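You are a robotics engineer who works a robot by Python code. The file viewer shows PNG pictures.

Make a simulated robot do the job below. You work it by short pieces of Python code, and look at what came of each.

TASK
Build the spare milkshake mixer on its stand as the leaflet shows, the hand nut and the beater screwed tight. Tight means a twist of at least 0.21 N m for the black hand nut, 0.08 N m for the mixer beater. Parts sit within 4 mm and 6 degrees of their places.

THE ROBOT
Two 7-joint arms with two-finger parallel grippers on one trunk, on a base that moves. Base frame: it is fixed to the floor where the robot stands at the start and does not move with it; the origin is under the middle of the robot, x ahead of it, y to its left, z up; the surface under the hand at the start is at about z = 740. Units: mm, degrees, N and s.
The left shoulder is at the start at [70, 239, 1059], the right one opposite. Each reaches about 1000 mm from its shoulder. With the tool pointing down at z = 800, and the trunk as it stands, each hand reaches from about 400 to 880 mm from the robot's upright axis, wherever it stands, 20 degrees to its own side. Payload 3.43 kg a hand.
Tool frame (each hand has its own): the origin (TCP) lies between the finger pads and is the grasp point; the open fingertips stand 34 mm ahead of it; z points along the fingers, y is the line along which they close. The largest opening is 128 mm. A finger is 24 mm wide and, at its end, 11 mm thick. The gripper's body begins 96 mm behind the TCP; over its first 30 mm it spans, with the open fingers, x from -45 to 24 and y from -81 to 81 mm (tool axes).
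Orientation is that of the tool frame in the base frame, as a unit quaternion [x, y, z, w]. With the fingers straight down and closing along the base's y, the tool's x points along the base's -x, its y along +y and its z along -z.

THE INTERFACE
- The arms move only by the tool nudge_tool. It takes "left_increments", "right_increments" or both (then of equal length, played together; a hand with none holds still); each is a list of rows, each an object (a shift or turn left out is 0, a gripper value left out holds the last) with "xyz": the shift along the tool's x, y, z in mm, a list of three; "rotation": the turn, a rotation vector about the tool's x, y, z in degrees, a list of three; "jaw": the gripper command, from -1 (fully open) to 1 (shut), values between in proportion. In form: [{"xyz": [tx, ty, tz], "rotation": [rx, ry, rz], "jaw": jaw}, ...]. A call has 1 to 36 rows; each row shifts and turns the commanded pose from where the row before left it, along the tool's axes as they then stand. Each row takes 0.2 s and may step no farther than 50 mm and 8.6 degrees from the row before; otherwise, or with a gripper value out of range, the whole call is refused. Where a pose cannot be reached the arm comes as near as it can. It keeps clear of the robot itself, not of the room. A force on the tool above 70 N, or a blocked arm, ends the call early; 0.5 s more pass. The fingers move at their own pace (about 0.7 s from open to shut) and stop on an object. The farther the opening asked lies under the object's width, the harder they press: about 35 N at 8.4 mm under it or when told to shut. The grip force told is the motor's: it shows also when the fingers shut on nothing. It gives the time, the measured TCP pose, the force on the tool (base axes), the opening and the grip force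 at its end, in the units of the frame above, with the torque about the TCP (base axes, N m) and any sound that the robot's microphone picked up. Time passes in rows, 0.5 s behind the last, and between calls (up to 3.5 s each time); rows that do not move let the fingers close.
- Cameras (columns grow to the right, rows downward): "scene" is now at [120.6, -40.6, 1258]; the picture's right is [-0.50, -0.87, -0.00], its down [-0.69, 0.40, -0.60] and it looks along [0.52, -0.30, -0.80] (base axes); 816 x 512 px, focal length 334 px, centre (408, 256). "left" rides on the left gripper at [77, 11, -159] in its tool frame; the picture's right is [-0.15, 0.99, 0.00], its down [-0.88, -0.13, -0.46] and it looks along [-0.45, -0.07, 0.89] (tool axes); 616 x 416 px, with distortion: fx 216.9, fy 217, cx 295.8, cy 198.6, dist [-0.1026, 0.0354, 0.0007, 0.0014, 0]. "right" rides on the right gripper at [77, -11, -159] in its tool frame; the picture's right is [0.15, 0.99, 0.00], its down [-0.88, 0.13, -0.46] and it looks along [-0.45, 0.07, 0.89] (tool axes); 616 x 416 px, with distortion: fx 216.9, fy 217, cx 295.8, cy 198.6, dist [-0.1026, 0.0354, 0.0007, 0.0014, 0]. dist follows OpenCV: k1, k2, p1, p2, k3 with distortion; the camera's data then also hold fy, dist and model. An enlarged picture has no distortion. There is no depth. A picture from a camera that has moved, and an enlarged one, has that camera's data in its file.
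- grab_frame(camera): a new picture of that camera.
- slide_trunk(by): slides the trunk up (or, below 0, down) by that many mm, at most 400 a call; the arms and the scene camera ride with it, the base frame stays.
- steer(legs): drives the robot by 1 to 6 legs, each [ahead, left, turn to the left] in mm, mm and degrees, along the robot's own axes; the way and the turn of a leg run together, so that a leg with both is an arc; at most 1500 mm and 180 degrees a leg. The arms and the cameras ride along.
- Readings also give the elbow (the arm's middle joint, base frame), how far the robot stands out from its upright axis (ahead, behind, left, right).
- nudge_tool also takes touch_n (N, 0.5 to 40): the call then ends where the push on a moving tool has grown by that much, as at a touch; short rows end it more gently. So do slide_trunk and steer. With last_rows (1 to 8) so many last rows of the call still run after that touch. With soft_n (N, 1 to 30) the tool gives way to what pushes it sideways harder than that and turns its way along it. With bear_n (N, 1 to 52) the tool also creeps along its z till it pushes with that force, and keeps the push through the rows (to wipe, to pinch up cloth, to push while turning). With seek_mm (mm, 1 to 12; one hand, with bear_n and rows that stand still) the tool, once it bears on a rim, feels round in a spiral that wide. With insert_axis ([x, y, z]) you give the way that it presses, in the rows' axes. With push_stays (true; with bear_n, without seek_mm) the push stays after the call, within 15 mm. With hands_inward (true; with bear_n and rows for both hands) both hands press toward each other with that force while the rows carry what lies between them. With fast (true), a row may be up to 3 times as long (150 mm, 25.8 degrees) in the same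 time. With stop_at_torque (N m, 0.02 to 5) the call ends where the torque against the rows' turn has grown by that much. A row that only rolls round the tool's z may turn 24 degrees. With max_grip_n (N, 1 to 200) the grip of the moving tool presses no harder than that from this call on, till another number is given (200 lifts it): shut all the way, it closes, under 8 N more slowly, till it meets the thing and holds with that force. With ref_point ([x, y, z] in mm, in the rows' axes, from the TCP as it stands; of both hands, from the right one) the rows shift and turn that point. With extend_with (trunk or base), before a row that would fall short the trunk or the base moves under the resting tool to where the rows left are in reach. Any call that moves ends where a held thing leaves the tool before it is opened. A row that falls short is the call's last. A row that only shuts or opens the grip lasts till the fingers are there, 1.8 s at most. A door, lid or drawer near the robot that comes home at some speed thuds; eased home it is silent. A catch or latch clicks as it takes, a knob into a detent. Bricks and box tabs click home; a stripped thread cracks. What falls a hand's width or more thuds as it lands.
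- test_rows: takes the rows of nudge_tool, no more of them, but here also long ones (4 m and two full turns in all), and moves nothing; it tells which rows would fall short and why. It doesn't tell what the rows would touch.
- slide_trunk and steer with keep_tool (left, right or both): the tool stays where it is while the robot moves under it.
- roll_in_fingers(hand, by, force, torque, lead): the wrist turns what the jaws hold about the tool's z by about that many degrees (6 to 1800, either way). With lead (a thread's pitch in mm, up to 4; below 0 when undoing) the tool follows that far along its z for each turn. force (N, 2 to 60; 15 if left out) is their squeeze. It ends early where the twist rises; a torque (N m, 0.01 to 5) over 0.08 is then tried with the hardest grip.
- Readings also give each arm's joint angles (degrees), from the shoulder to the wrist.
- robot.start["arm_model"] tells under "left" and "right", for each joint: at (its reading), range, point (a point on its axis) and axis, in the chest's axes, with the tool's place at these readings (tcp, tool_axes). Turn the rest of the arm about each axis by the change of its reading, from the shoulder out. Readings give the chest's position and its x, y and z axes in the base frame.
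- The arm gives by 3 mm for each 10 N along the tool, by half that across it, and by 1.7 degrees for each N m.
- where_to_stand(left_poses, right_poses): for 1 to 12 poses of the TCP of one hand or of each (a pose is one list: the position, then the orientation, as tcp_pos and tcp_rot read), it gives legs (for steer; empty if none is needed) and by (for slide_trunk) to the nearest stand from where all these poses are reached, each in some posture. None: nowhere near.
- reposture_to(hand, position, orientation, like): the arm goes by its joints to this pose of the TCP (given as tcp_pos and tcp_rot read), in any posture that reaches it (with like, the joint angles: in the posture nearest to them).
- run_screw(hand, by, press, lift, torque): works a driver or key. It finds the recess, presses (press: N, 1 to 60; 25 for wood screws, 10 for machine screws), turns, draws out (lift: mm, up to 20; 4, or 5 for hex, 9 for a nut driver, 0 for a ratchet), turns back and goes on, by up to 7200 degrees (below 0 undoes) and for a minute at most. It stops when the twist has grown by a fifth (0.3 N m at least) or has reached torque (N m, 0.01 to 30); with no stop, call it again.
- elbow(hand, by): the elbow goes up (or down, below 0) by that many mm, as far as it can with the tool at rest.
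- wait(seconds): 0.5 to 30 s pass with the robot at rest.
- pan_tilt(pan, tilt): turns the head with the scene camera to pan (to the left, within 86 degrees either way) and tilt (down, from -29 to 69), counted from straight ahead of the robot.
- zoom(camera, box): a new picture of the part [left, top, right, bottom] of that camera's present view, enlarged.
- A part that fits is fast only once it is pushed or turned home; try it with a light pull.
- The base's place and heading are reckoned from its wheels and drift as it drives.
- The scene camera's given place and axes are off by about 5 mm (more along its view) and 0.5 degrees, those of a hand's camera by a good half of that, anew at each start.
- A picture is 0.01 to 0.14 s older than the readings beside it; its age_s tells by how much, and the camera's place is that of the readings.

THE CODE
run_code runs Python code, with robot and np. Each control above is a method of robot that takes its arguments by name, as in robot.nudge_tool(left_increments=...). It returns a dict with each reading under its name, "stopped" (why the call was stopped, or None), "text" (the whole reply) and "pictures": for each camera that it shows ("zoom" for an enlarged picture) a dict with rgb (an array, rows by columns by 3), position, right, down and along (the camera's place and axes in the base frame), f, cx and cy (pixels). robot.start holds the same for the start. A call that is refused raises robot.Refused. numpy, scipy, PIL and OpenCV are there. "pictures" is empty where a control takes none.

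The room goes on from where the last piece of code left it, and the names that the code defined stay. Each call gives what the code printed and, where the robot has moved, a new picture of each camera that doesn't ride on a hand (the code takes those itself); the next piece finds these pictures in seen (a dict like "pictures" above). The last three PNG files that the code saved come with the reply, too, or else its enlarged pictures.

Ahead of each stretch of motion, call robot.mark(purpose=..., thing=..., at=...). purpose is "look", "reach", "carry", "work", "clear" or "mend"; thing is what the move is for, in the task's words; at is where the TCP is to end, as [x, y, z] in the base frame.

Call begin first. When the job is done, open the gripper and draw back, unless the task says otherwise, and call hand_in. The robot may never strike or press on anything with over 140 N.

Request:
begin()

```text
The code runs in /workdir/runs/start0.
t: 0.0
left_tcp_pos: [695.3, -30.0, 1181.8]
left_tcp_rot: [-0.001, 1.0, 0.001, -0.001]
left_contact_force: [0.1, -1.9, -0.3]
left_ft_torque: [0.0, -0.01, -0.03]
left_finger_gap: 128.0
left_grip_force: 0.0
left_joint angles: [120.8, -12.9, -93.9, 16.9, -69.9, 115.1, -146.7]
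left_elbow: [422.2, 113.3, 1270.4]
right_tcp_pos: [416.8, -435.0, 1192.7]
right_tcp_rot: [0.0, 1.0, 0.001, 0.0]
right_contact_force: [-0.6, 1.0, -0.1]
right_ft_torque: [0.02, -0.01, -0.02]
right_finger_gap: 127.7
right_grip_force: 0.0
right_joint angles: [-4.7, 127.3, 32.9, 101.0, -47.1, 103.8, -150.8]
right_elbow: [122.4, -566.8, 1330.6]
trunk travel left (down, up): [-539.0, 401.0]
robot x, y, heading: [1.4, 4.3, -0.2]
stands out: [753.0, 299.0, 309.0, 659.0]
chest position: [4.2, -1.5, 1058.6]
chest axes: [[1.0, 0.0, -0.0035], [0.0, 1.0, 0.0021], [0.0035, -0.0021, 1.0]]
head pan, tilt: [-29.9, 53.0]
at 0 s; pictures: scene
```

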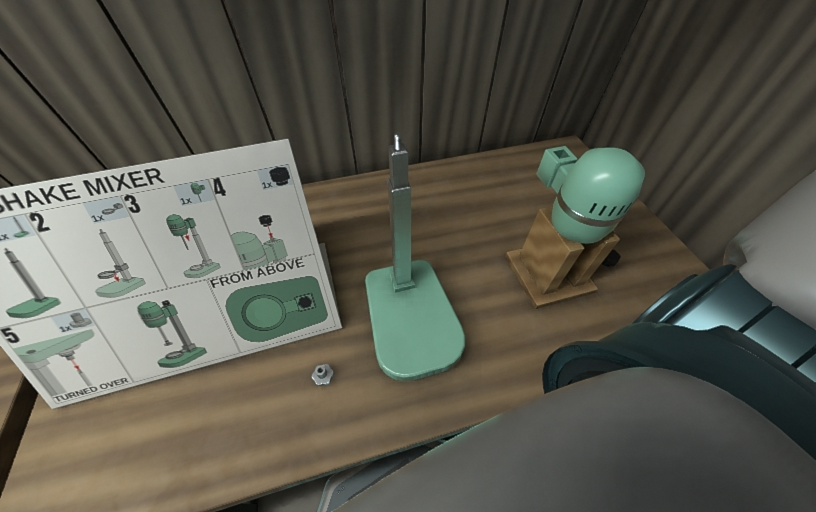

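```python
from PIL import Image
import json
def save(p,name): Image.fromarray(p['rgb']).save(name)
print(robot.start.keys())
print({k:v for k,v in robot.start['pictures']['scene'].items() if k!='rgb'})
print(robot.start['arm_model'])
z=robot.zoom(camera='scene',box=[0,130,350,420])
save(z['pictures']['zoom'],'a.png')
print(z['pictures']['zoom']['rgb'].shape)
l=robot.grab_frame(camera='left'); save(l['pictures']['left'],'l.png')
r=robot.grab_frame(camera='right'); save(r['pictures']['right'],'r.png')
print(l['text'])
```

```text
dict_keys(['stopped', 'text', 't', 'left_tcp_pos', 'left_tcp_rot', 'left_contact_force', 'left_ft_torque', 'left_finger_gap', 'left_grip_force', 'left_joint angles', 'left_elbow', 'right_tcp_pos', 'right_tcp_rot', 'right_contact_force', 'right_ft_torque', 'right_finger_gap', 'right_grip_force', 'right_joint angles', 'right_elbow', 'trunk travel left (down, up)', 'robot x, y, heading', 'stands out', 'chest position', 'chest axes', 'head pan, tilt', 'pictures', 'arm_model'])
{'position': array([ 120.6,  -40.6, 1258. ]), 'right': array([-4.978e-01, -8.673e-01, -1.000e-04]), 'down': array([-0.6949,  0.3989, -0.5984]), 'along': array([ 0.519 , -0.2978, -0.8012]), 'f': 334.5, 'cx': 408.0, 'cy': 256.0, 'age_s': 0.032}
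{'left': {'at': [120.79, -12.9, -93.94, 16.93, -69.92, 115.15, -146.66], 'range': [[-66.0, 170.0], [-23.0, 147.0], [-147.0, 147.0], [2.0, 144.0], [-164.0, 164.0], [-115.0, 115.0], [-172.0, 172.0]], 'point': [[66.3, 165.5, 0.2], [66.3, 241.7, 0.1], [173.7, 213.1, 64.6], [419.2, 114.7, 209.7], [513.2, 89.6, 266.2], [685.8, -23.9, 364.7], [686.1, -24.1, 309.7]], 'axis': [[0.0, -1.0, 0.0021], [-0.5148, 0.0018, 0.8573], [-0.8357, 0.2222, -0.5023], [0.5268, 0.0652, -0.8475], [-0.7541, 0.4959, -0.4306], [0.5492, 0.8357, 0.0006], [-0.0055, 0.003, 1.0]], 'slides': [False, False, False, False, False, False, False], 'tcp': [687.1, -24.6, 128.7], 'tool_axes': [[-1.0, -0.0005, -0.0055], [-0.0005, 1.0, -0.003], [0.0055, -0.003, -1.0]]}, 'right': {'at': [-4.69, 127.31, 32.91, 100.96, -47.13, 103.82, -150.76], 'range': [[-66.0, 170.0], [-23.0, 147.0], [-147.0, 147.0], [2.0, 144.0], [-164.0, 164.0], [-115.0, 115.0], [-172.0, 172.0]], 'point': [[66.3, -161.1, 0.9], [66.3, -237.2, 1.1], [72.4, -339.3, 79.0], [115.0, -566.6, 272.6], [213.1, -538.9, 320.4], [406.7, -430.1, 375.9], [407.0, -430.3, 320.9]], 'axis': [[0.0, -1.0, 0.0021], [-0.9969, 0.0002, 0.0783], [0.0474, -0.7941, 0.6059], [-0.4893, 0.5103, 0.7072], [0.8459, 0.475, 0.2425], [-0.4884, 0.8726, -0.0056], [0.0061, -0.003, -1.0]], 'slides': [False, False, False, False, False, False, False], 'tcp': [408.1, -430.8, 139.9], 'tool_axes': [[-1.0, 0.0001, -0.0061], [0.0001, 1.0, -0.003], [0.0061, -0.003, -1.0]]}}
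(512, 816, 3)
taken
at 0 s; pictures: a.png, l.png, r.png
```

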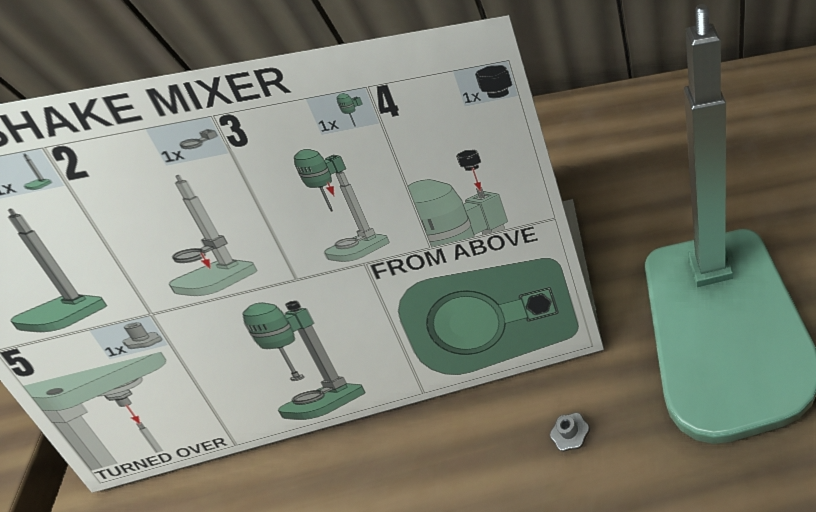

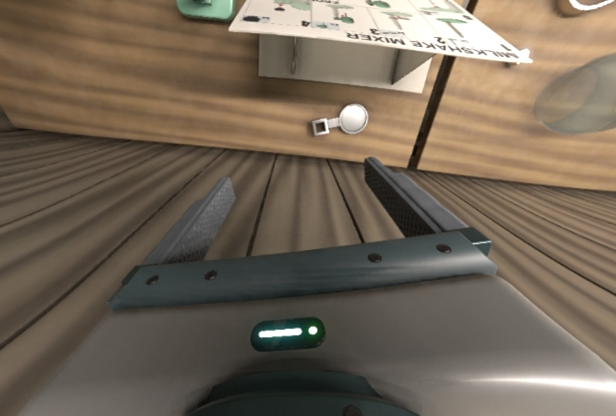

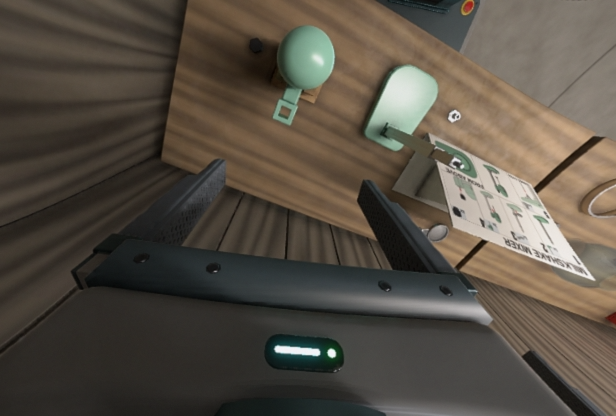

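```python
def zm(cam,box,name=None):
    z=robot.zoom(camera=cam,box=box)['pictures']['zoom']
    if name: save(z,name)
    return z
zm('scene',[0,190,150,310],'a.png')
zm('scene',[120,150,320,290],'b.png')
zm('scene',[0,290,220,415],'c.png')
```

```text
at 0 s; pictures: a.png, b.png, c.png
```

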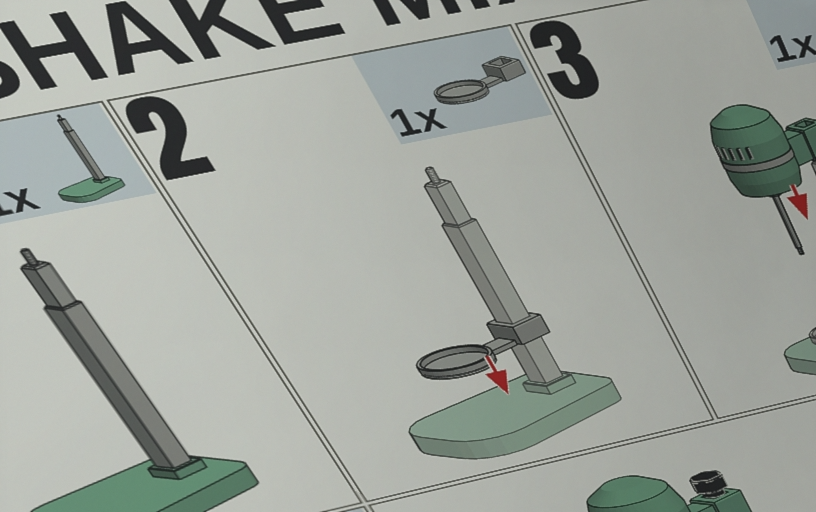

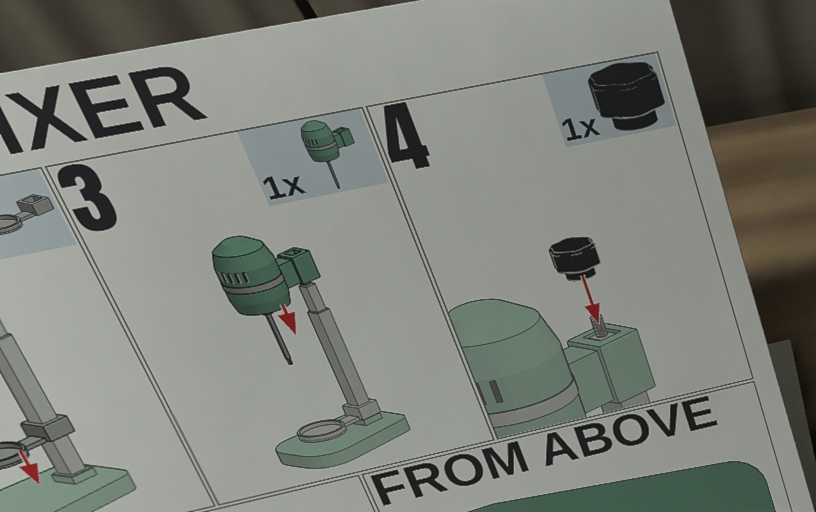

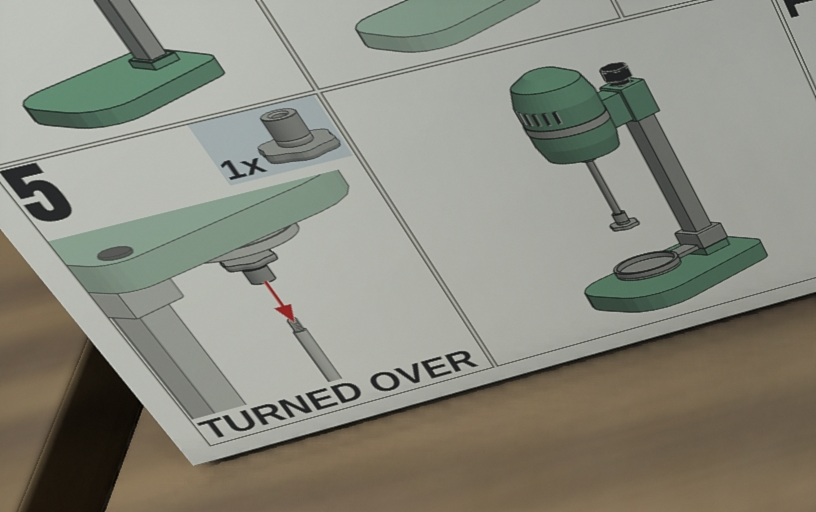

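```python
zm('scene',[480,130,680,320],'a.png')
zm('right',[230,10,370,130],'b.png')
zm('left',[290,85,390,150],'c.png')
```

```text
at 0 s; pictures: a.png, b.png, c.png
```

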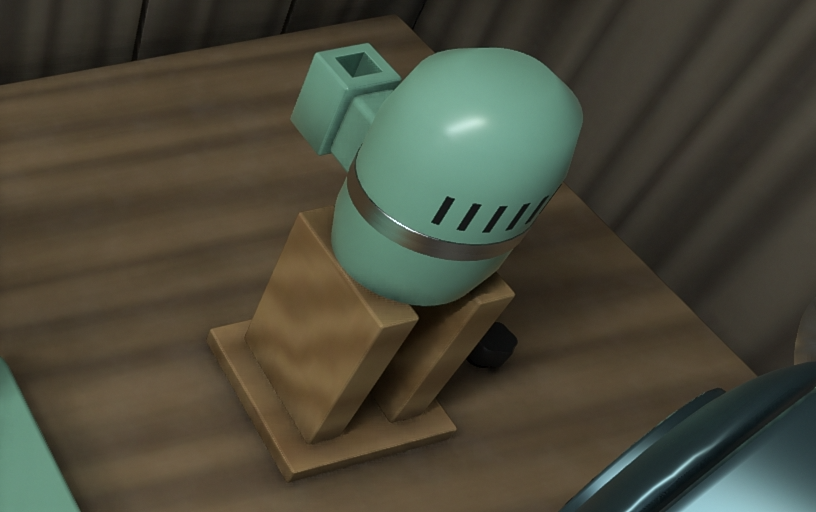

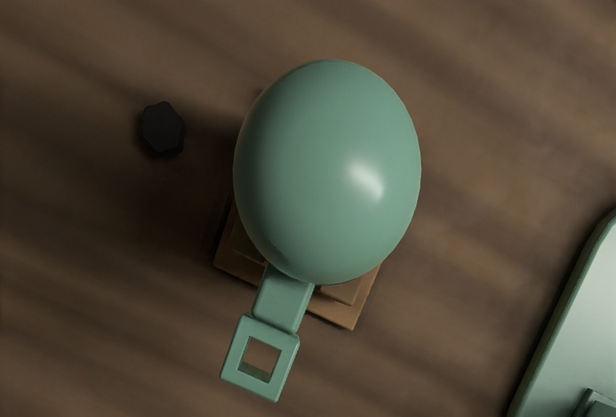

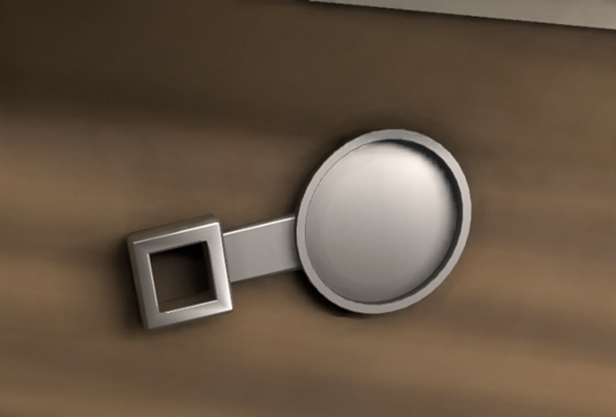

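```python
import cv2
from scipy.spatial.transform import Rotation as Rot
np.set_printoptions(precision=2,suppress=True,linewidth=160)
def ray(p,u,v):
    if 'dist' in p and p.get('dist') is not None:
        K=np.array([[p['f'],0,p['cx']],[0,p.get('fy',p['f']),p['cy']],[0,0,1.]])
        x,y=cv2.undistortPointsIter(np.array([[[u,v]]],float),K,np.array(p['dist'],float),None,None,(3,100,1e-9))[0,0]
    else:
        x=(u-p['cx'])/p['f']; y=(v-p['cy'])/p.get('fy',p['f'])
    d=x*np.array(p['right'])+y*np.array(p['down'])+np.array(p['along'])
    return np.array(p['position'],float),d/np.linalg.norm(d)
def onz(p,u,v,z):
    o,d=ray(p,u,v); return o+d*(z-o[2])/d[2]
def proj(p,X):
    X=np.atleast_2d(np.array(X,float))-np.array(p['position'])
    c=np.stack([X@np.array(p['right']),X@np.array(p['down']),X@np.array(p['along'])],1)
    if 'dist' in p and p.get('dist') is not None:
        K=np.array([[p['f'],0,p['cx']],[0,p.get('fy',p['f']),p['cy']],[0,0,1.]])
        return cv2.projectPoints(c,np.zeros(3),np.zeros(3),K,np.array(p['dist'],float))[0][:,0]
    return np.stack([p['cx']+p['f']*c[:,0]/c[:,2],p['cy']+p.get('fy',p['f'])*c[:,1]/c[:,2]],1)
def tri(*obs):
    A=np.zeros((3,3));b=np.zeros(3);R=[]
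    for p,u,v in obs:
        o,d=ray(p,u,v);M=np.eye(3)-np.outer(d,d);A+=M;b+=M@o;R.append((o,M))
    X=np.linalg.solve(A,b)
    return X,[round(float(np.linalg.norm(M@(X-o))),2) for o,M in R]
S0=robot.start['pictures']['scene']; L0=l['pictures']['left']; R0=r['pictures']['right']
print({k:v for k,v in R0.items() if k!='rgb'})
zs1=zm('scene',[330,120,470,300],'a.png')
zs2=zm('scene',[300,250,500,400],'b.png')
zr1=zm('right',[350,55,490,185],'c.png')
print({k:v for k,v in zs1.items() if k!='rgb'})
```

```text
{'position': array([ 338.8, -447.1, 1352.6]), 'right': array([-0.15,  0.99,  0.  ]), 'down': array([0.88, 0.13, 0.46]), 'along': array([ 0.45,  0.07, -0.89]), 'f': 216.9, 'cx': 295.8, 'cy': 198.6, 'fy': 217.0, 'dist': array([-0.1 ,  0.04,  0.  ,  0.  ,  0.  ]), 'model': 'radial', 'age_s': 0.045}
{'position': array([ 120.6,  -40.6, 1258. ]), 'right': array([-0.5 , -0.87, -0.  ]), 'down': array([-0.69,  0.4 , -0.6 ]), 'along': array([ 0.52, -0.3 , -0.8 ]), 'f': 951.4, 'cx': 430.8, 'cy': 386.8, 'age_s': 0.032}
at 0 s; pictures: a.png, b.png, c.png
```

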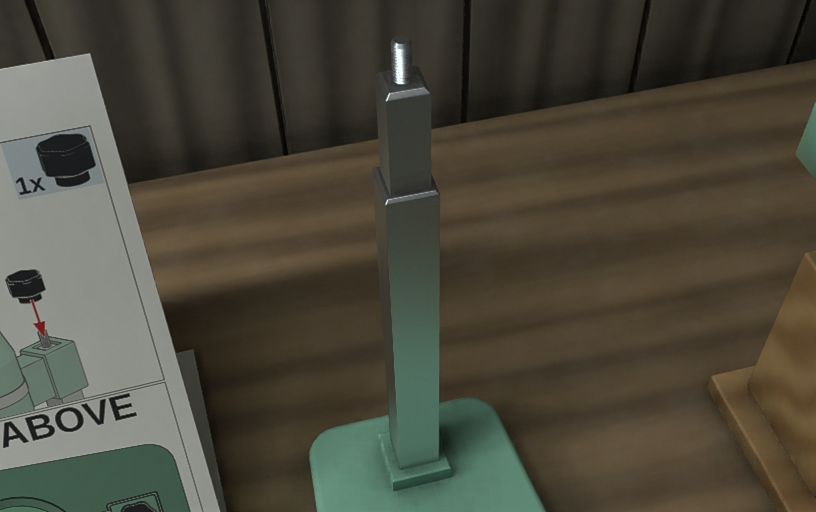

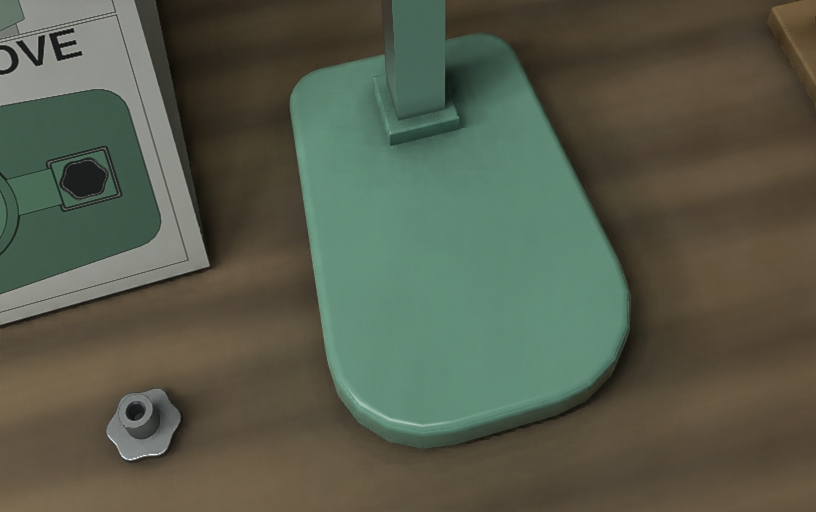

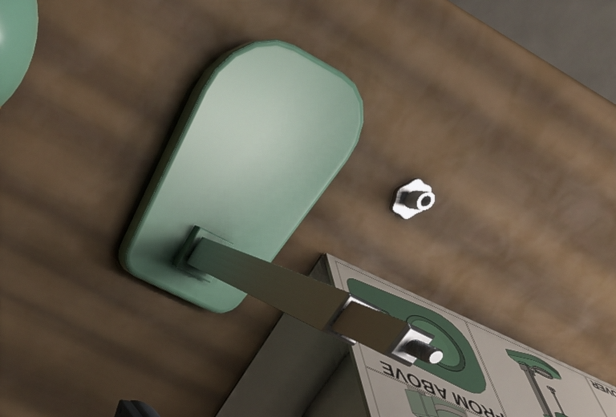

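```python
print('stud top',tri((zs1,401,42),(zr1,436,357)))
print('beater hub top',tri((zs2,135,410),(zr1,426,201)))
print('collar corner R',tri((zs2,460,116),(zr1,197,228)))
print('leaflet corner',tri((zs2,209,266),(zr1,326,254)))
zs3=zm('scene',[520,135,620,205],'a.png')
zr2=zm('right',[262,80,322,130],'b.png')
zr3=zm('right',[410,210,470,255],'c.png')
zl1=zm('left',[300,95,380,145])
save(zl1,'d.png')
```

```text
stud top (array([ 397.72, -185.49, 1053.89]), [1.69, 1.69])
beater hub top (array([326.93,  -6.67, 760.17]), [2.0, 2.0])
collar corner R (array([ 376.79, -200.62,  775.58]), [1.14, 1.14])
leaflet corner (array([382.55, -61.76, 742.21]), [2.27, 2.27])
at 0 s; pictures: b.png, c.png, d.png
```

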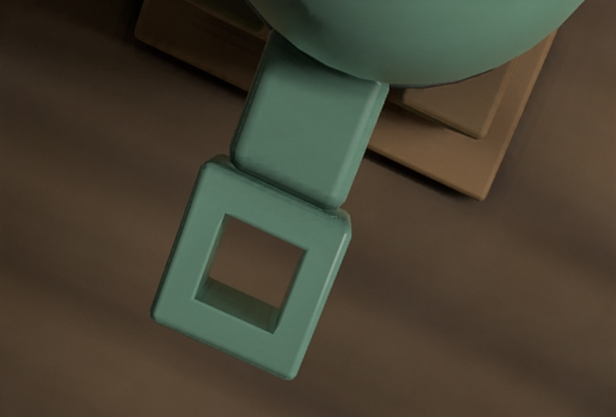

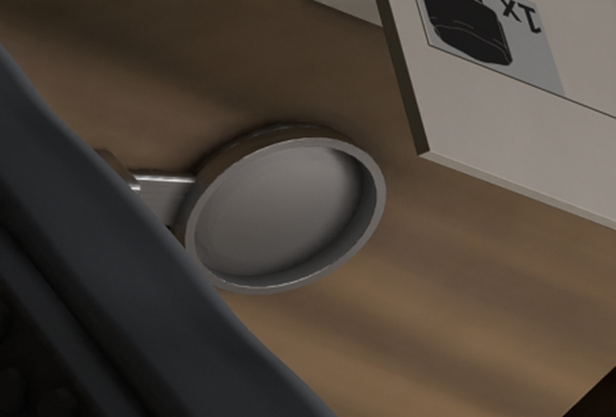

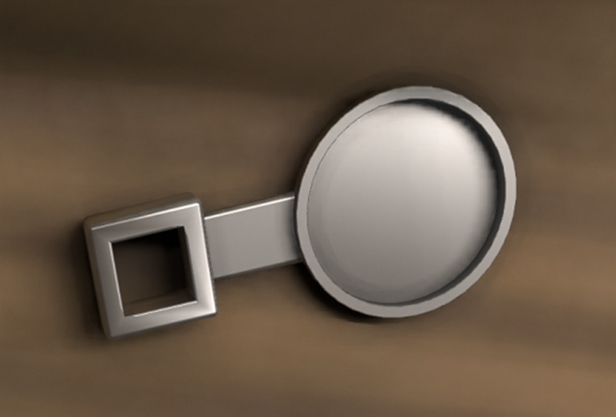

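```python
print('dish centre',tri((zl1,406,202),(zr3,285,216)))
for z in (760,765):
  print('z',z)
  for nm,pts in dict(hole=[(108,241),(184,226),(197,300),(124,317)],outer=[(90,225),(199,203),(216,313),(110,337)]).items():
    P=np.array([onz(zl1,*q,z) for q in pts]); print(nm,P,P.mean(0),[round(np.linalg.norm(P[i]-P[(i+1)%4]),1) for i in range(4)])
print([onz(zl1,*q,752) for q in [(406,202),(296,220),(516,185),(420,86),(390,317)]])
print('arm',[onz(zl1,*q,748) for q in [(206,218),(294,196),(214,277),(301,258)]])
print('leaflet stand', [onz(L0,*q,740) for q in [(259,76),(421,92)]])
print('leaflet top', tri((S0,288,139),(L0,229,30)), tri((L0,530,62),(R0,594,281)))
print('table back', [onz(L0,*q,740) for q in [(20,129),(230,150),(410,168),(610,190)]])
print('table front', [onz(S0,*q,740) for q in [(205,511),(470,427)]], [onz(R0,*q,740) for q in [(380,5),(600,138)]])
print('table right', [onz(R0,*q,740) for q in [(163,158),(187,2)]])
Image.fromarray(zs3['rgb']).save('a.png')
zm('left',[160,0,460,120],'b.png')
zm('left',[420,0,616,170],'c.png')
```

```text
dish centre (array([707.68, 122.08, 749.25]), [1.35, 1.35])
z 760
hole [[702.62  18.68 760.  ]
 [701.58  44.93 760.  ]
 [726.68  47.3  760.  ]
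 [728.68  21.5  760.  ]] [714.89  33.1  760.  ] [np.float64(26.3), np.float64(25.2), np.float64(25.9), np.float64(26.2)]
outer [[696.54  13.16 760.  ]
 [694.93  50.62 760.  ]
 [732.06  53.52 760.  ]
 [734.78  15.91 760.  ]] [714.58  33.3  760.  ] [np.float64(37.5), np.float64(37.2), np.float64(37.7), np.float64(38.3)]
z 765
hole [[701.9   18.37 765.  ]
 [700.87  44.39 765.  ]
 [725.75  46.74 765.  ]
 [727.73  21.16 765.  ]] [714.06  32.66 765.  ] [np.float64(26.0), np.float64(25.0), np.float64(25.7), np.float64(26.0)]
outer [[695.86  12.89 765.  ]
 [694.27  50.03 765.  ]
 [731.08  52.9  765.  ]
 [733.77  15.62 765.  ]] [713.75  32.86 765.  ] [np.float64(37.2), np.float64(36.9), np.float64(37.4), np.float64(38.0)]
[array([706.14, 122.17, 752.  ]), array([706.46,  84.33, 752.  ]), array([706.15, 159.65, 752.  ]), array([670.03, 127.69, 752.  ]), array([744.1, 115.6, 752. ])]
arm [array([701.79,  54.04, 748.  ]), array([699.07,  84.78, 748.  ]), array([721.94,  55.25, 748.  ]), array([720.02,  86.07, 748.  ])]
leaflet stand [array([ 570.56, -102.52,  740.  ]), array([662.53, 303.84, 740.  ])]
leaflet top (array([ 530.07,  -94.68, 1000.17]), [0.87, 0.87]) (array([ 625.1 ,  305.71, 1008.31]), [0.5, 0.5])
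table back [array([ 586.57, -803.74,  740.  ]), array([ 741.56, -223.61,  740.  ]), array([870.42, 289.19, 740.  ]), array([1037.45,  932.71,  740.  ])]
table front [array([240.64, 178.84, 740.  ]), array([ 154.05, -159.74,  740.  ])] [array([ 128.02, -283.41,  740.  ]), array([323.53, 441.94, 740.  ])]
table right [array([ 571.33, -815.34,  740.  ]), array([ 185.82, -721.04,  740.  ])]
at 0 s; pictures: a.png, b.png, c.png
```

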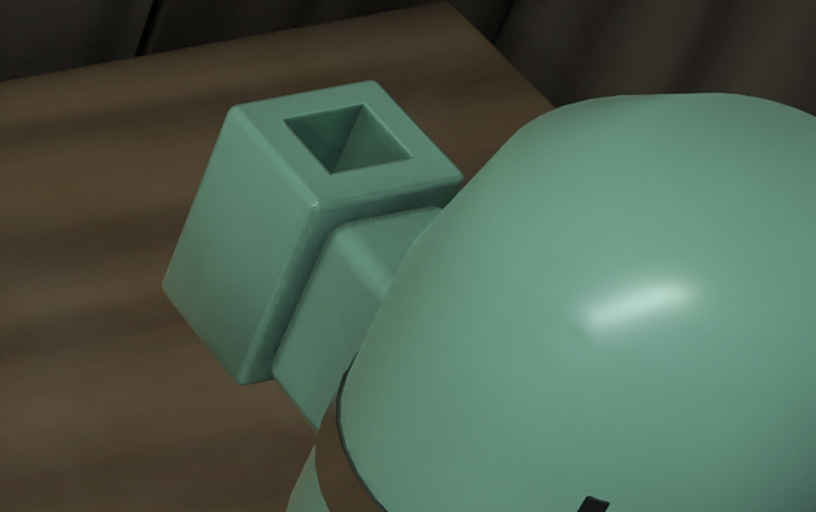

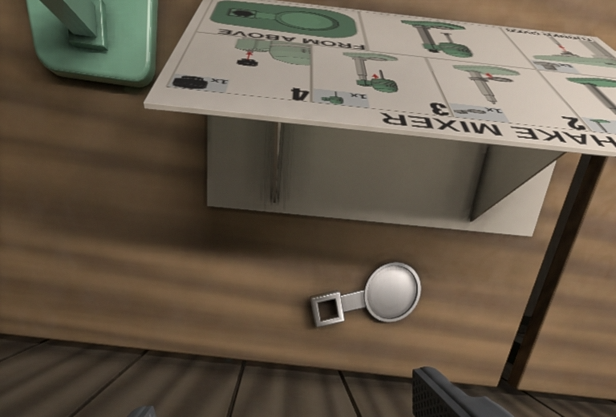

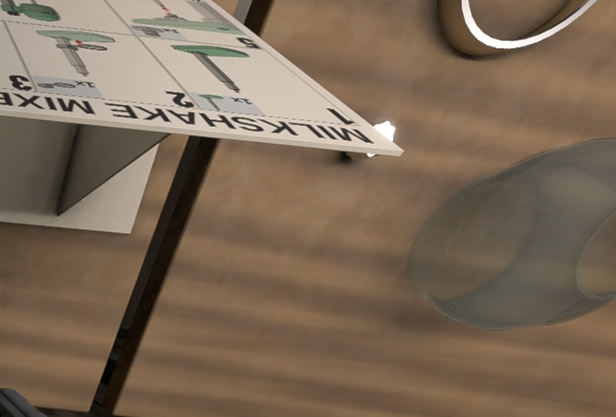

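```python
zm('left',[500,35,560,80],'a.png')
zm('right',[500,150,616,330],'b.png')
zr4=zm('right',[235,30,280,62],'c.png')
hp=[tri((zs3,*a),(zr2,*b)) for a,b in [((285,120),(275,333)),((364,104),(194,298)),((411,157),(226,213)),((331,174),(307,250))]]
for h in hp: print(h)
H=np.array([h[0] for h in hp]); print(H.mean(0))
op=[tri((zs3,*a),(zr2,*b)) for a,b in [((231,108),(293,378)),((374,81),(152,316)),((463,177),(204,165)),((315,205),(350,230))]]
for h in op: print(h)
```

```text
(array([ 389.76, -453.94,  940.28]), [0.02, 0.02])
(array([ 385.34, -472.96,  940.06]), [0.33, 0.33])
(array([ 366.82, -467.71,  940.39]), [0.54, 0.54])
(array([ 371.39, -449.03,  940.33]), [0.15, 0.15])
[ 378.33 -460.91  940.26]
(array([ 399.26, -448.43,  939.21]), [0.19, 0.19])
(array([ 390.78, -482.04,  939.21]), [0.44, 0.44])
(array([ 357.83, -473.8 ,  939.06]), [0.36, 0.36])
(array([ 366.12, -439.99,  939.43]), [0.35, 0.35])
at 0 s; pictures: a.png, b.png, c.png
```

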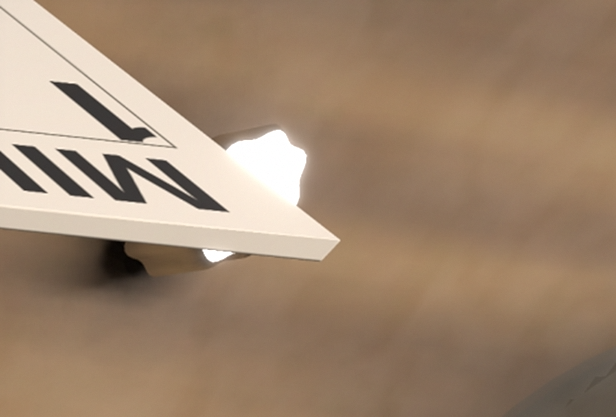

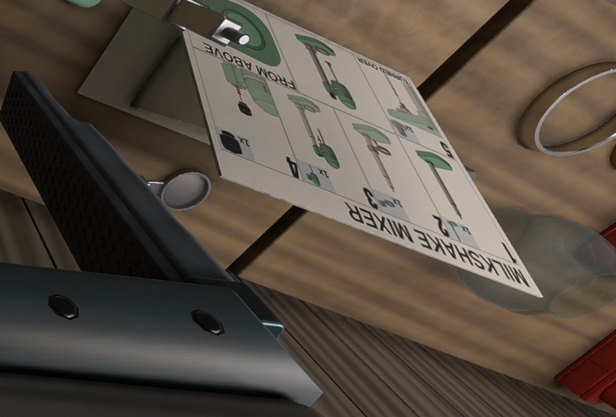

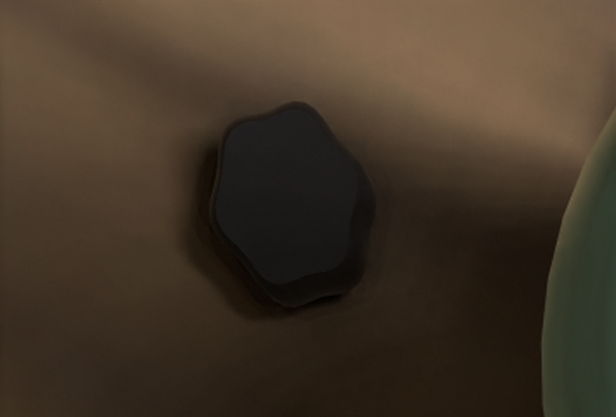

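```python
zs4=zm('scene',[570,225,650,285])
zs5=zm('scene',[290,350,354,395])
zs6=zm('scene',[365,128,435,200])
zs7=zm('scene',[500,140,660,310])
zr5=zm('right',[425,140,475,180])
zl2=zm('left',[165,0,255,40])
robot.mark(purpose='look',thing='cup rest behind the leaflet',at=[695,-30,1182])
o=robot.pan_tilt(pan=-12,tilt=12)
print(o['text'])
S1=robot.grab_frame(camera='scene')['pictures']['scene']
print({k:v for k,v in S1.items() if k!='rgb'})
save(zs4,'a.png');save(zs5,'b.png');save(zs6,'c.png')
```

```text
t: 1.5
left_tcp_pos: [695.6, -30.0, 1181.9]
left_tcp_rot: [-0.001, 1.0, 0.001, -0.002]
left_contact_force: [-0.1, -0.1, -0.2]
left_ft_torque: [0.03, 0.03, -0.04]
left_finger_gap: 128.0
left_grip_force: 0.0
left_joint angles: [120.7, -13.9, -94.2, 14.6, -70.2, 115.6, -148.0]
left_elbow: [419.5, 106.9, 1265.1]
right_tcp_pos: [416.4, -435.2, 1192.5]
right_tcp_rot: [0.0, 1.0, 0.001, 0.0]
right_contact_force: [0.2, 0.1, 0.0]
right_ft_torque: [0.02, 0.01, 0.02]
right_finger_gap: 127.7
right_grip_force: 0.2
right_joint angles: [-4.7, 127.2, 32.9, 101.0, -47.1, 103.9, -150.8]
right_elbow: [120.3, -572.7, 1329.2]
trunk travel left (down, up): [-539.0, 401.0]
robot x, y, heading: [1.4, 4.3, -0.2]
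stands out: [754.0, 299.0, 310.0, 660.0]
chest position: [4.2, -1.6, 1058.6]
chest axes: [[1.0, 0.0, -0.0035], [0.0, 1.0, 0.0021], [0.0035, -0.0021, 1.0]]
head pan, tilt: [-12.1, 11.9]
{'position': array([ 149.2,  -23. , 1322.7]), 'right': array([-0.21, -0.98, -0.  ]), 'down': array([-0.21,  0.05, -0.98]), 'along': array([ 0.96, -0.2 , -0.21]), 'f': 334.5, 'cx': 408.0, 'cy': 256.0, 'age_s': 0.051}
at 1 s; pictures: scene, a.png, b.png, c.png
```

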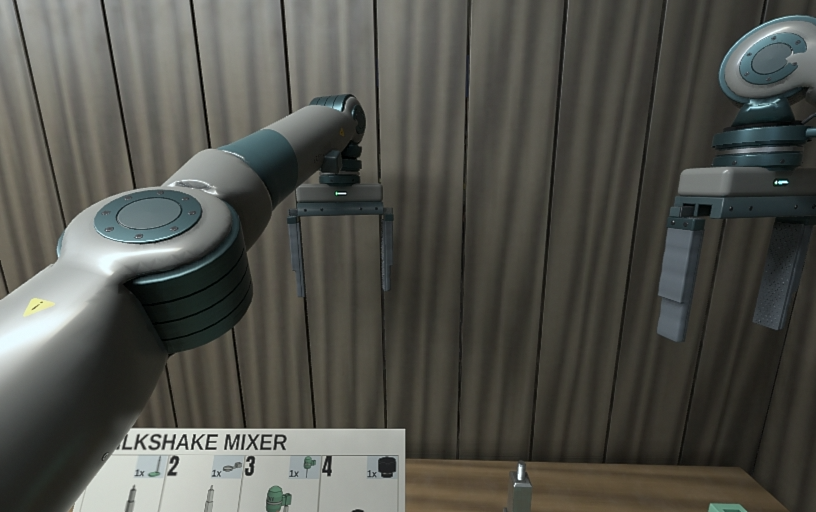

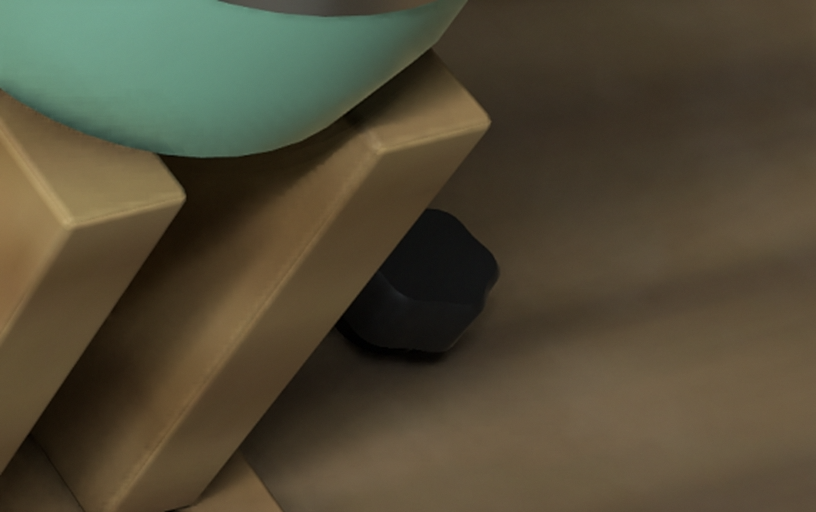

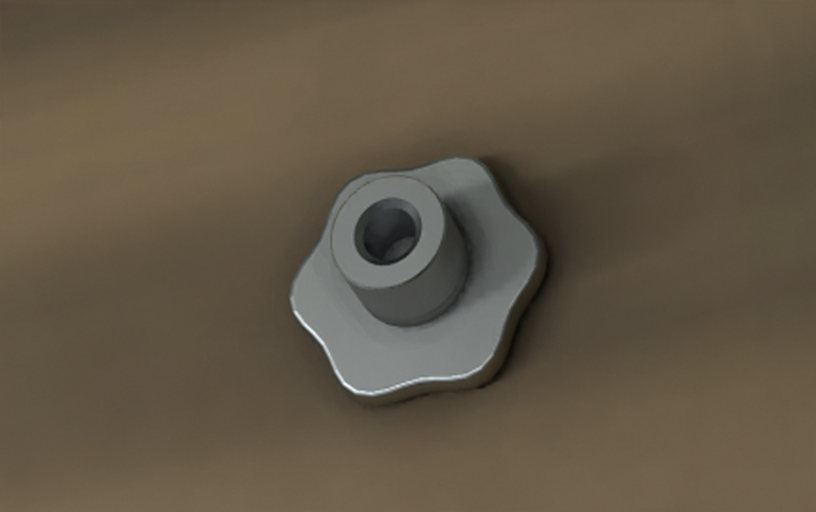

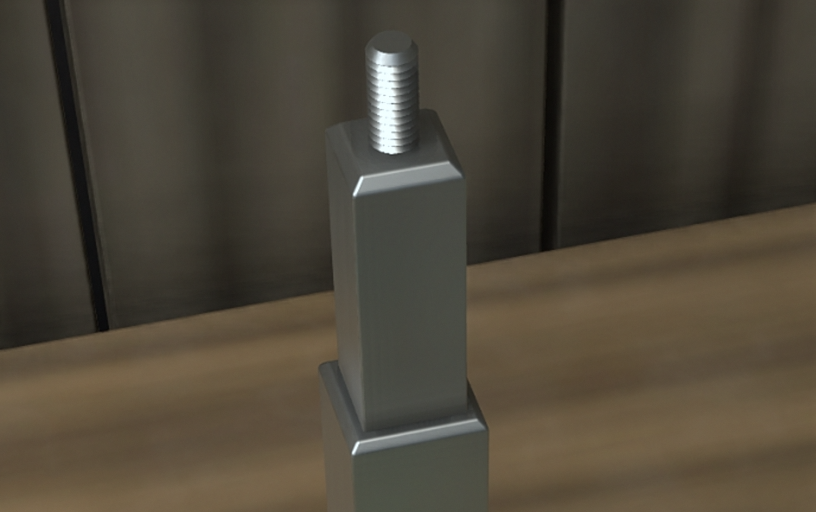

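```python
za=zm('scene',[220,80,460,310],'a.png')
zb=zm('scene',[620,0,816,350],'b.png')
zs8=zm('scene',[480,455,560,512],'c.png')
C0=np.array([397.7,-185.5])
def oncol(p,u,v,off=0,ang=-14.3,c=None):
    # intersect with vertical plane at u-offset from column axis
    c=C0 if c is None else c
    n=np.array([np.cos(np.radians(ang)),np.sin(np.radians(ang)),0]); o,d=ray(p,u,v)
    t=(off+n[:2]@c-n@o)/(n@d); return o+t*d
print('stud top',tri((zs6,391,43),(zr1,436,357)))
print('tenon front', oncol(zs6,354,196,-9),oncol(zs6,464,177,-9), oncol(zs6,361,177,-7), oncol(zs6,446,163,-7))
print('shoulder front', oncol(zs6,353,455,-12),oncol(zs6,488,429,-12), oncol(zs6,365,431,-9),oncol(zs6,468,412,-9))
print('stud',oncol(zs6,366,50),oncol(zs6,419,50),oncol(zs6,395,153,-4))
print('collar',oncol(zs2,391,134,-17),oncol(zs2,460,117,-17),oncol(zs2,391,145,-17),oncol(zs2,397,120,-12),oncol(zs2,445,108,-12))
print('nut',tri((zs4,438,256),(zr4,287,191)))
print('beater',tri((zs5,388,231),(zr1,426,201)))
```

```text
stud top (array([ 397.76, -185.81, 1054.46]), [1.49, 1.49])
tenon front [ 390.76 -176.29 1034.38] [ 386.49 -193.03 1034.4 ] [ 392.29 -178.39 1036.05] [ 389.   -191.31 1035.96]
shoulder front [ 388.54 -172.84  985.58] [ 382.76 -195.52  985.67] [ 390.74 -176.38  987.57] [ 386.33 -193.69  987.49]
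stud [ 398.3  -183.14 1052.69] [ 396.31 -190.96 1051.27] [ 393.69 -185.06 1037.06]
collar [ 384.86 -167.03  773.28] [ 376.11 -201.38  773.82] [ 384.95 -166.7   762.81] [ 388.61 -172.56  776.65] [ 382.53 -196.44  777.26]
nut (array([ 253.11, -553.62,  765.09]), [0.22, 0.22])
beater (array([326.75,  -6.74, 760.05]), [2.22, 2.22])
at 1 s; pictures: a.png, b.png, c.png
```

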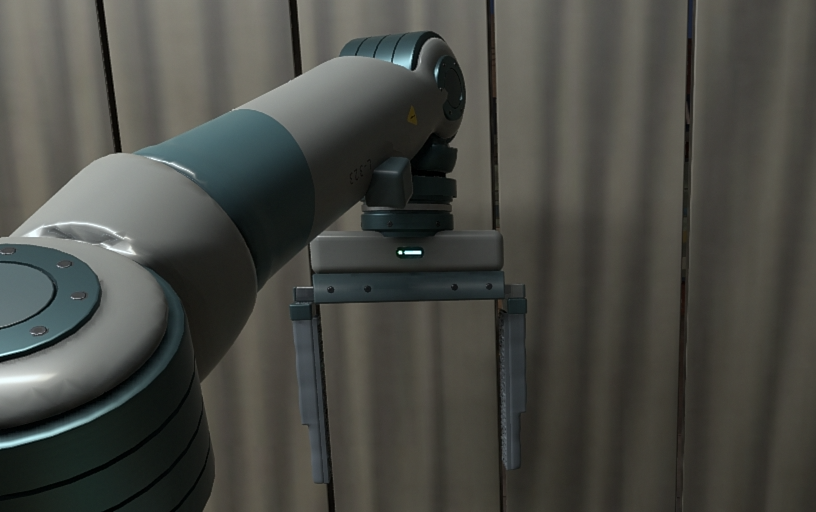

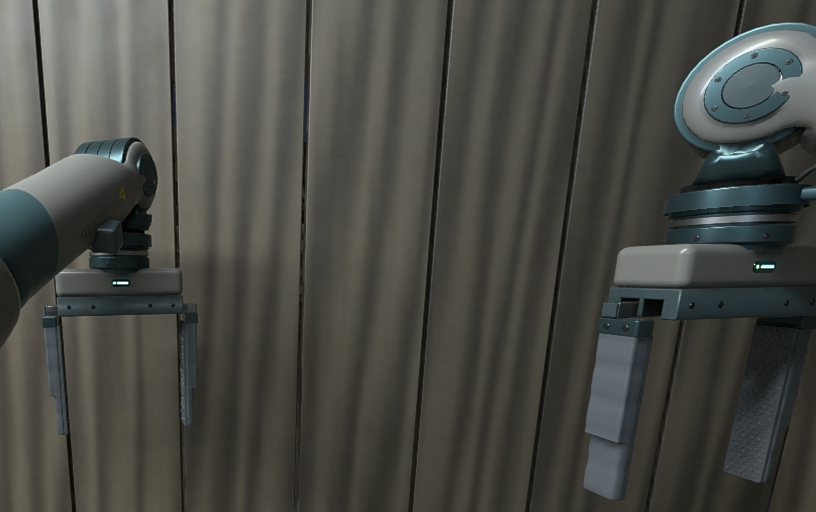

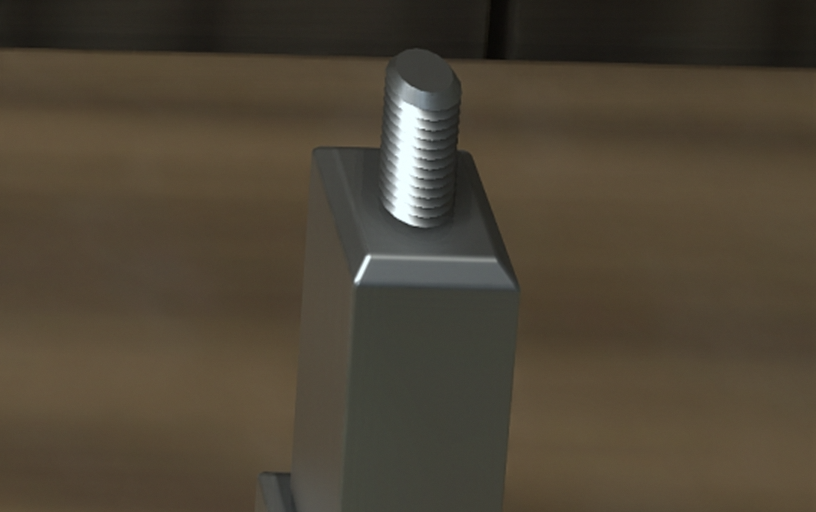

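```python
from scipy.optimize import least_squares
AM=robot.start['arm_model']
def fk(hand,q,chest=None):
    m=AM[hand]; R=np.eye(3); t=np.zeros(3); pts=[]
    for i in range(7):
        p=np.array(m['point'][i]); a=np.array(m['axis'][i]); a=a/np.linalg.norm(a)
        pts.append(R@p+t)
        Ri=Rot.from_rotvec(a*np.radians(q[i]-m['at'][i])).as_matrix()
        t=R@(p-Ri@p)+t; R=R@Ri
    tcp=R@np.array(m['tcp'])+t; Rt=R@np.array(m['tool_axes']).T
    pts=np.array(pts)
    if chest is not None:
        cp,cR=chest; return cR@tcp+cp,cR@Rt,pts@cR.T+cp
    return tcp,Rt,pts
def chest_of(o): return np.array(o['chest position']),np.array(o['chest axes']).T
def mkchest(x,y,hd,z): return np.array([x,y,z]),Rot.from_euler('z',hd,degrees=True).as_matrix()
for h in('left','right'):
    print(fk(h,o[h+'_joint angles'],chest_of(o))[0],o[h+'_tcp_pos'])
    print(fk(h,[0]*7))
TA=-14.3
U=np.array([np.cos(np.radians(TA)),np.sin(np.radians(TA)),0]);V=np.array([-U[1],U[0],0]);Z=np.array([0,0,1.])
def uvz(P): P=np.array(P,float); return np.stack([P@U,P@V,P[...,2]],-1)
def xyz(u,v,z): return u*U+v*V+z*Z
def toolR(az,lean):
    # tool x azimuth az (when vertical); lean>0 tips the fingers toward az (camera goes on top)
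    a=np.radians(az);l=np.radians(lean);h=np.array([np.cos(a),np.sin(a),0])
    z=np.sin(l)*h-np.cos(l)*Z; x=np.cos(l)*h+np.sin(l)*Z
    return np.stack([x,np.cross(z,x),z],1)
def ik(hand,P,R,chest,q0,ew=None):
    lo,hi=np.array(AM[hand]['range']).T
    def f(q):
        p,r,pts=fk(hand,q,chest)
        e=[*(p-P),*(Rot.from_matrix(r@R.T).as_rotvec()*300)]
        if ew is None: return np.r_[e,(q-np.array(q0))*0.01]
        return np.r_[e,(pts[3][2]-ew)*0.01]
    s=least_squares(f,np.clip(q0,lo+.1,hi-.1),bounds=(lo,hi))
    return s.x,np.linalg.norm(s.fun[:6]),fk(hand,s.x,chest)[2]
def segd(a,b,c,d):
    t=np.linspace(0,1,41)[:,None];A=a+(b-a)*t;e=d-c
    s=np.clip((A-c)@e/(e@e),0,1)[:,None];return np.linalg.norm(A-c-s*e,axis=1).min()
LT=(xyz(540,39,1003),xyz(537,452,1005))
SL=np.array([714.3,33,0]);RA=94.5
Rp=toolR(RA+180,31)
tip=SL+10*np.array([np.cos(np.radians(RA)),np.sin(np.radians(RA)),0])+Z*749
Pp=tip-34*Rp[:,2];print(Pp)
for hd in (0,-14,-25):
  for h in (0,100,200,300):
    for ew in (2000,):
      q,e,pts=ik('left',Pp,Rp,mkchest(4,-1.5,hd,1058.6+h),[90,0,-90,60,0,60,0],ew)
      print(hd,h,q.round(),round(e,1),uvz(pts[3]).round(),uvz(pts[5]).round(),round(segd(pts[3],pts[5],*LT)))
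```

```text
[ 692.33  -26.57 1184.77] [695.6, -30.0, 1181.9]
(array([   69.74,   239.76, -1000.91]), array([[-1.,  0.,  0.],
       [ 0.,  1., -0.],
       [-0., -0., -1.]]), array([[  66.3 ,  165.5 ,    0.2 ],
       [  66.35,  241.7 ,    0.01],
       [  66.74,  241.38, -128.49],
       [ 100.41,  240.83, -428.28],
       [  68.11,  240.61, -536.05],
       [  68.95,  240.14, -764.91],
       [  69.12,  240.07, -819.91]]))
[ 412.32 -433.   1195.54] [416.4, -435.2, 1192.5]
(array([  69.74, -239.24, -999.94]), array([[-1.,  0.,  0.],
       [ 0.,  1., -0.],
       [-0., -0., -1.]]), array([[  66.3 , -161.1 ,    0.9 ],
       [  66.3 , -237.2 ,    1.1 ],
       [  66.75, -237.46, -127.47],
       [ 100.41, -238.14, -427.18],
       [  68.08, -238.3 , -535.03],
       [  68.9 , -238.83, -763.93],
       [  69.13, -238.92, -818.93]]))
[712.14  60.43 778.14]
0 0 [ 111.   14. -147.   78.   -8.   35.  -79.] 0.1 [ 377.  433. 1182.] [636. 350. 980.] 41
0 100 [ 100.   13. -147.   72.   -7.   31.  -85.] 0.1 [ 397.  428. 1206.] [636. 350. 980.] 50
0 200 [  88.   10. -147.   61.   -4.   30.  -92.] 0.1 [ 405.  411. 1220.] [636. 350. 981.] 54
0 300 [  74.    6. -147.   42.    0.   36.  -99.] 0.1 [ 396.  373. 1217.] [636. 350. 981.] 52
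-14 0 [ 115.   36. -147.   92.  -29.   30.  -64.] 0.1 [ 401.  484. 1183.] [636. 350. 980.] 46
-14 100 [ 104.   34. -147.   87.  -24.   23.  -73.] 0.1 [ 428.  470. 1218.] [636. 350. 980.] 58
-14 200 [  92.   31. -147.   77.  -10.   20.  -90.] 0.1 [ 447.  446. 1244.] [636. 350. 980.] 66
-14 300 [  79.   25. -147.   62.    6.   23. -107.] 0.1 [ 451.  410. 1257.] [636. 350. 981.] 68
-25 0 [ 119.   56. -147.  101.  -51.   32.  -48.] 0.1 [ 407.  523. 1159.] [636. 350. 980.] 41
-25 100 [ 107.   53. -147.   96.  -45.   22.  -58.] 0.1 [ 439.  501. 1210.] [636. 350. 980.] 59
-25 200 [  93.   48. -147.   87.  -22.   16.  -83.] 0.1 [ 469.  468. 1249.] [636. 350. 980.] 71
-25 300 [  80.   41. -147.   73.   13.   17. -116.] 0.1 [ 485.  424. 1274.] [636. 350. 981.] 76
at 1 s; pictures: none, as the robot has not moved
```

```python
zr6=zm('right',[350,0,616,180],'a.png')
zr7=zm('right',[0,0,300,260],'b.png')
zs9=zm('scene',[690,330,816,512],'c.png')
for z in(0,150,250,350): print(z,uvz(onz(R0,461,52,z)),onz(R0,461,52,z),onz(R0,380,5,z),onz(R0,480,2,z))
print(robot.test_rows(right_increments=[{'xyz':[0,0,100]}])['text'])
```

```text
0 [-109.5   405.58    0.  ] [ -5.93 420.06   0.  ] [-126.6   -85.68    0.  ] [-211.24  406.7     0.  ]
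150 [-48.7  321.83 150.  ] [ 32.3  323.89 150.  ] [ -74.99 -125.76  150.  ] [-150.24  312.02  150.  ]
250 [ -8.17 266.01 250.  ] [ 57.78 259.78 250.  ] [ -40.58 -152.48  250.  ] [-109.57  248.9   250.  ]
350 [ 32.36 210.18 350.  ] [ 83.27 195.67 350.  ] [  -6.17 -179.2   350.  ] [-68.91 185.77 350.  ]
every row is in reach
at 1 s; pictures: scene, a.png, b.png, c.png
```

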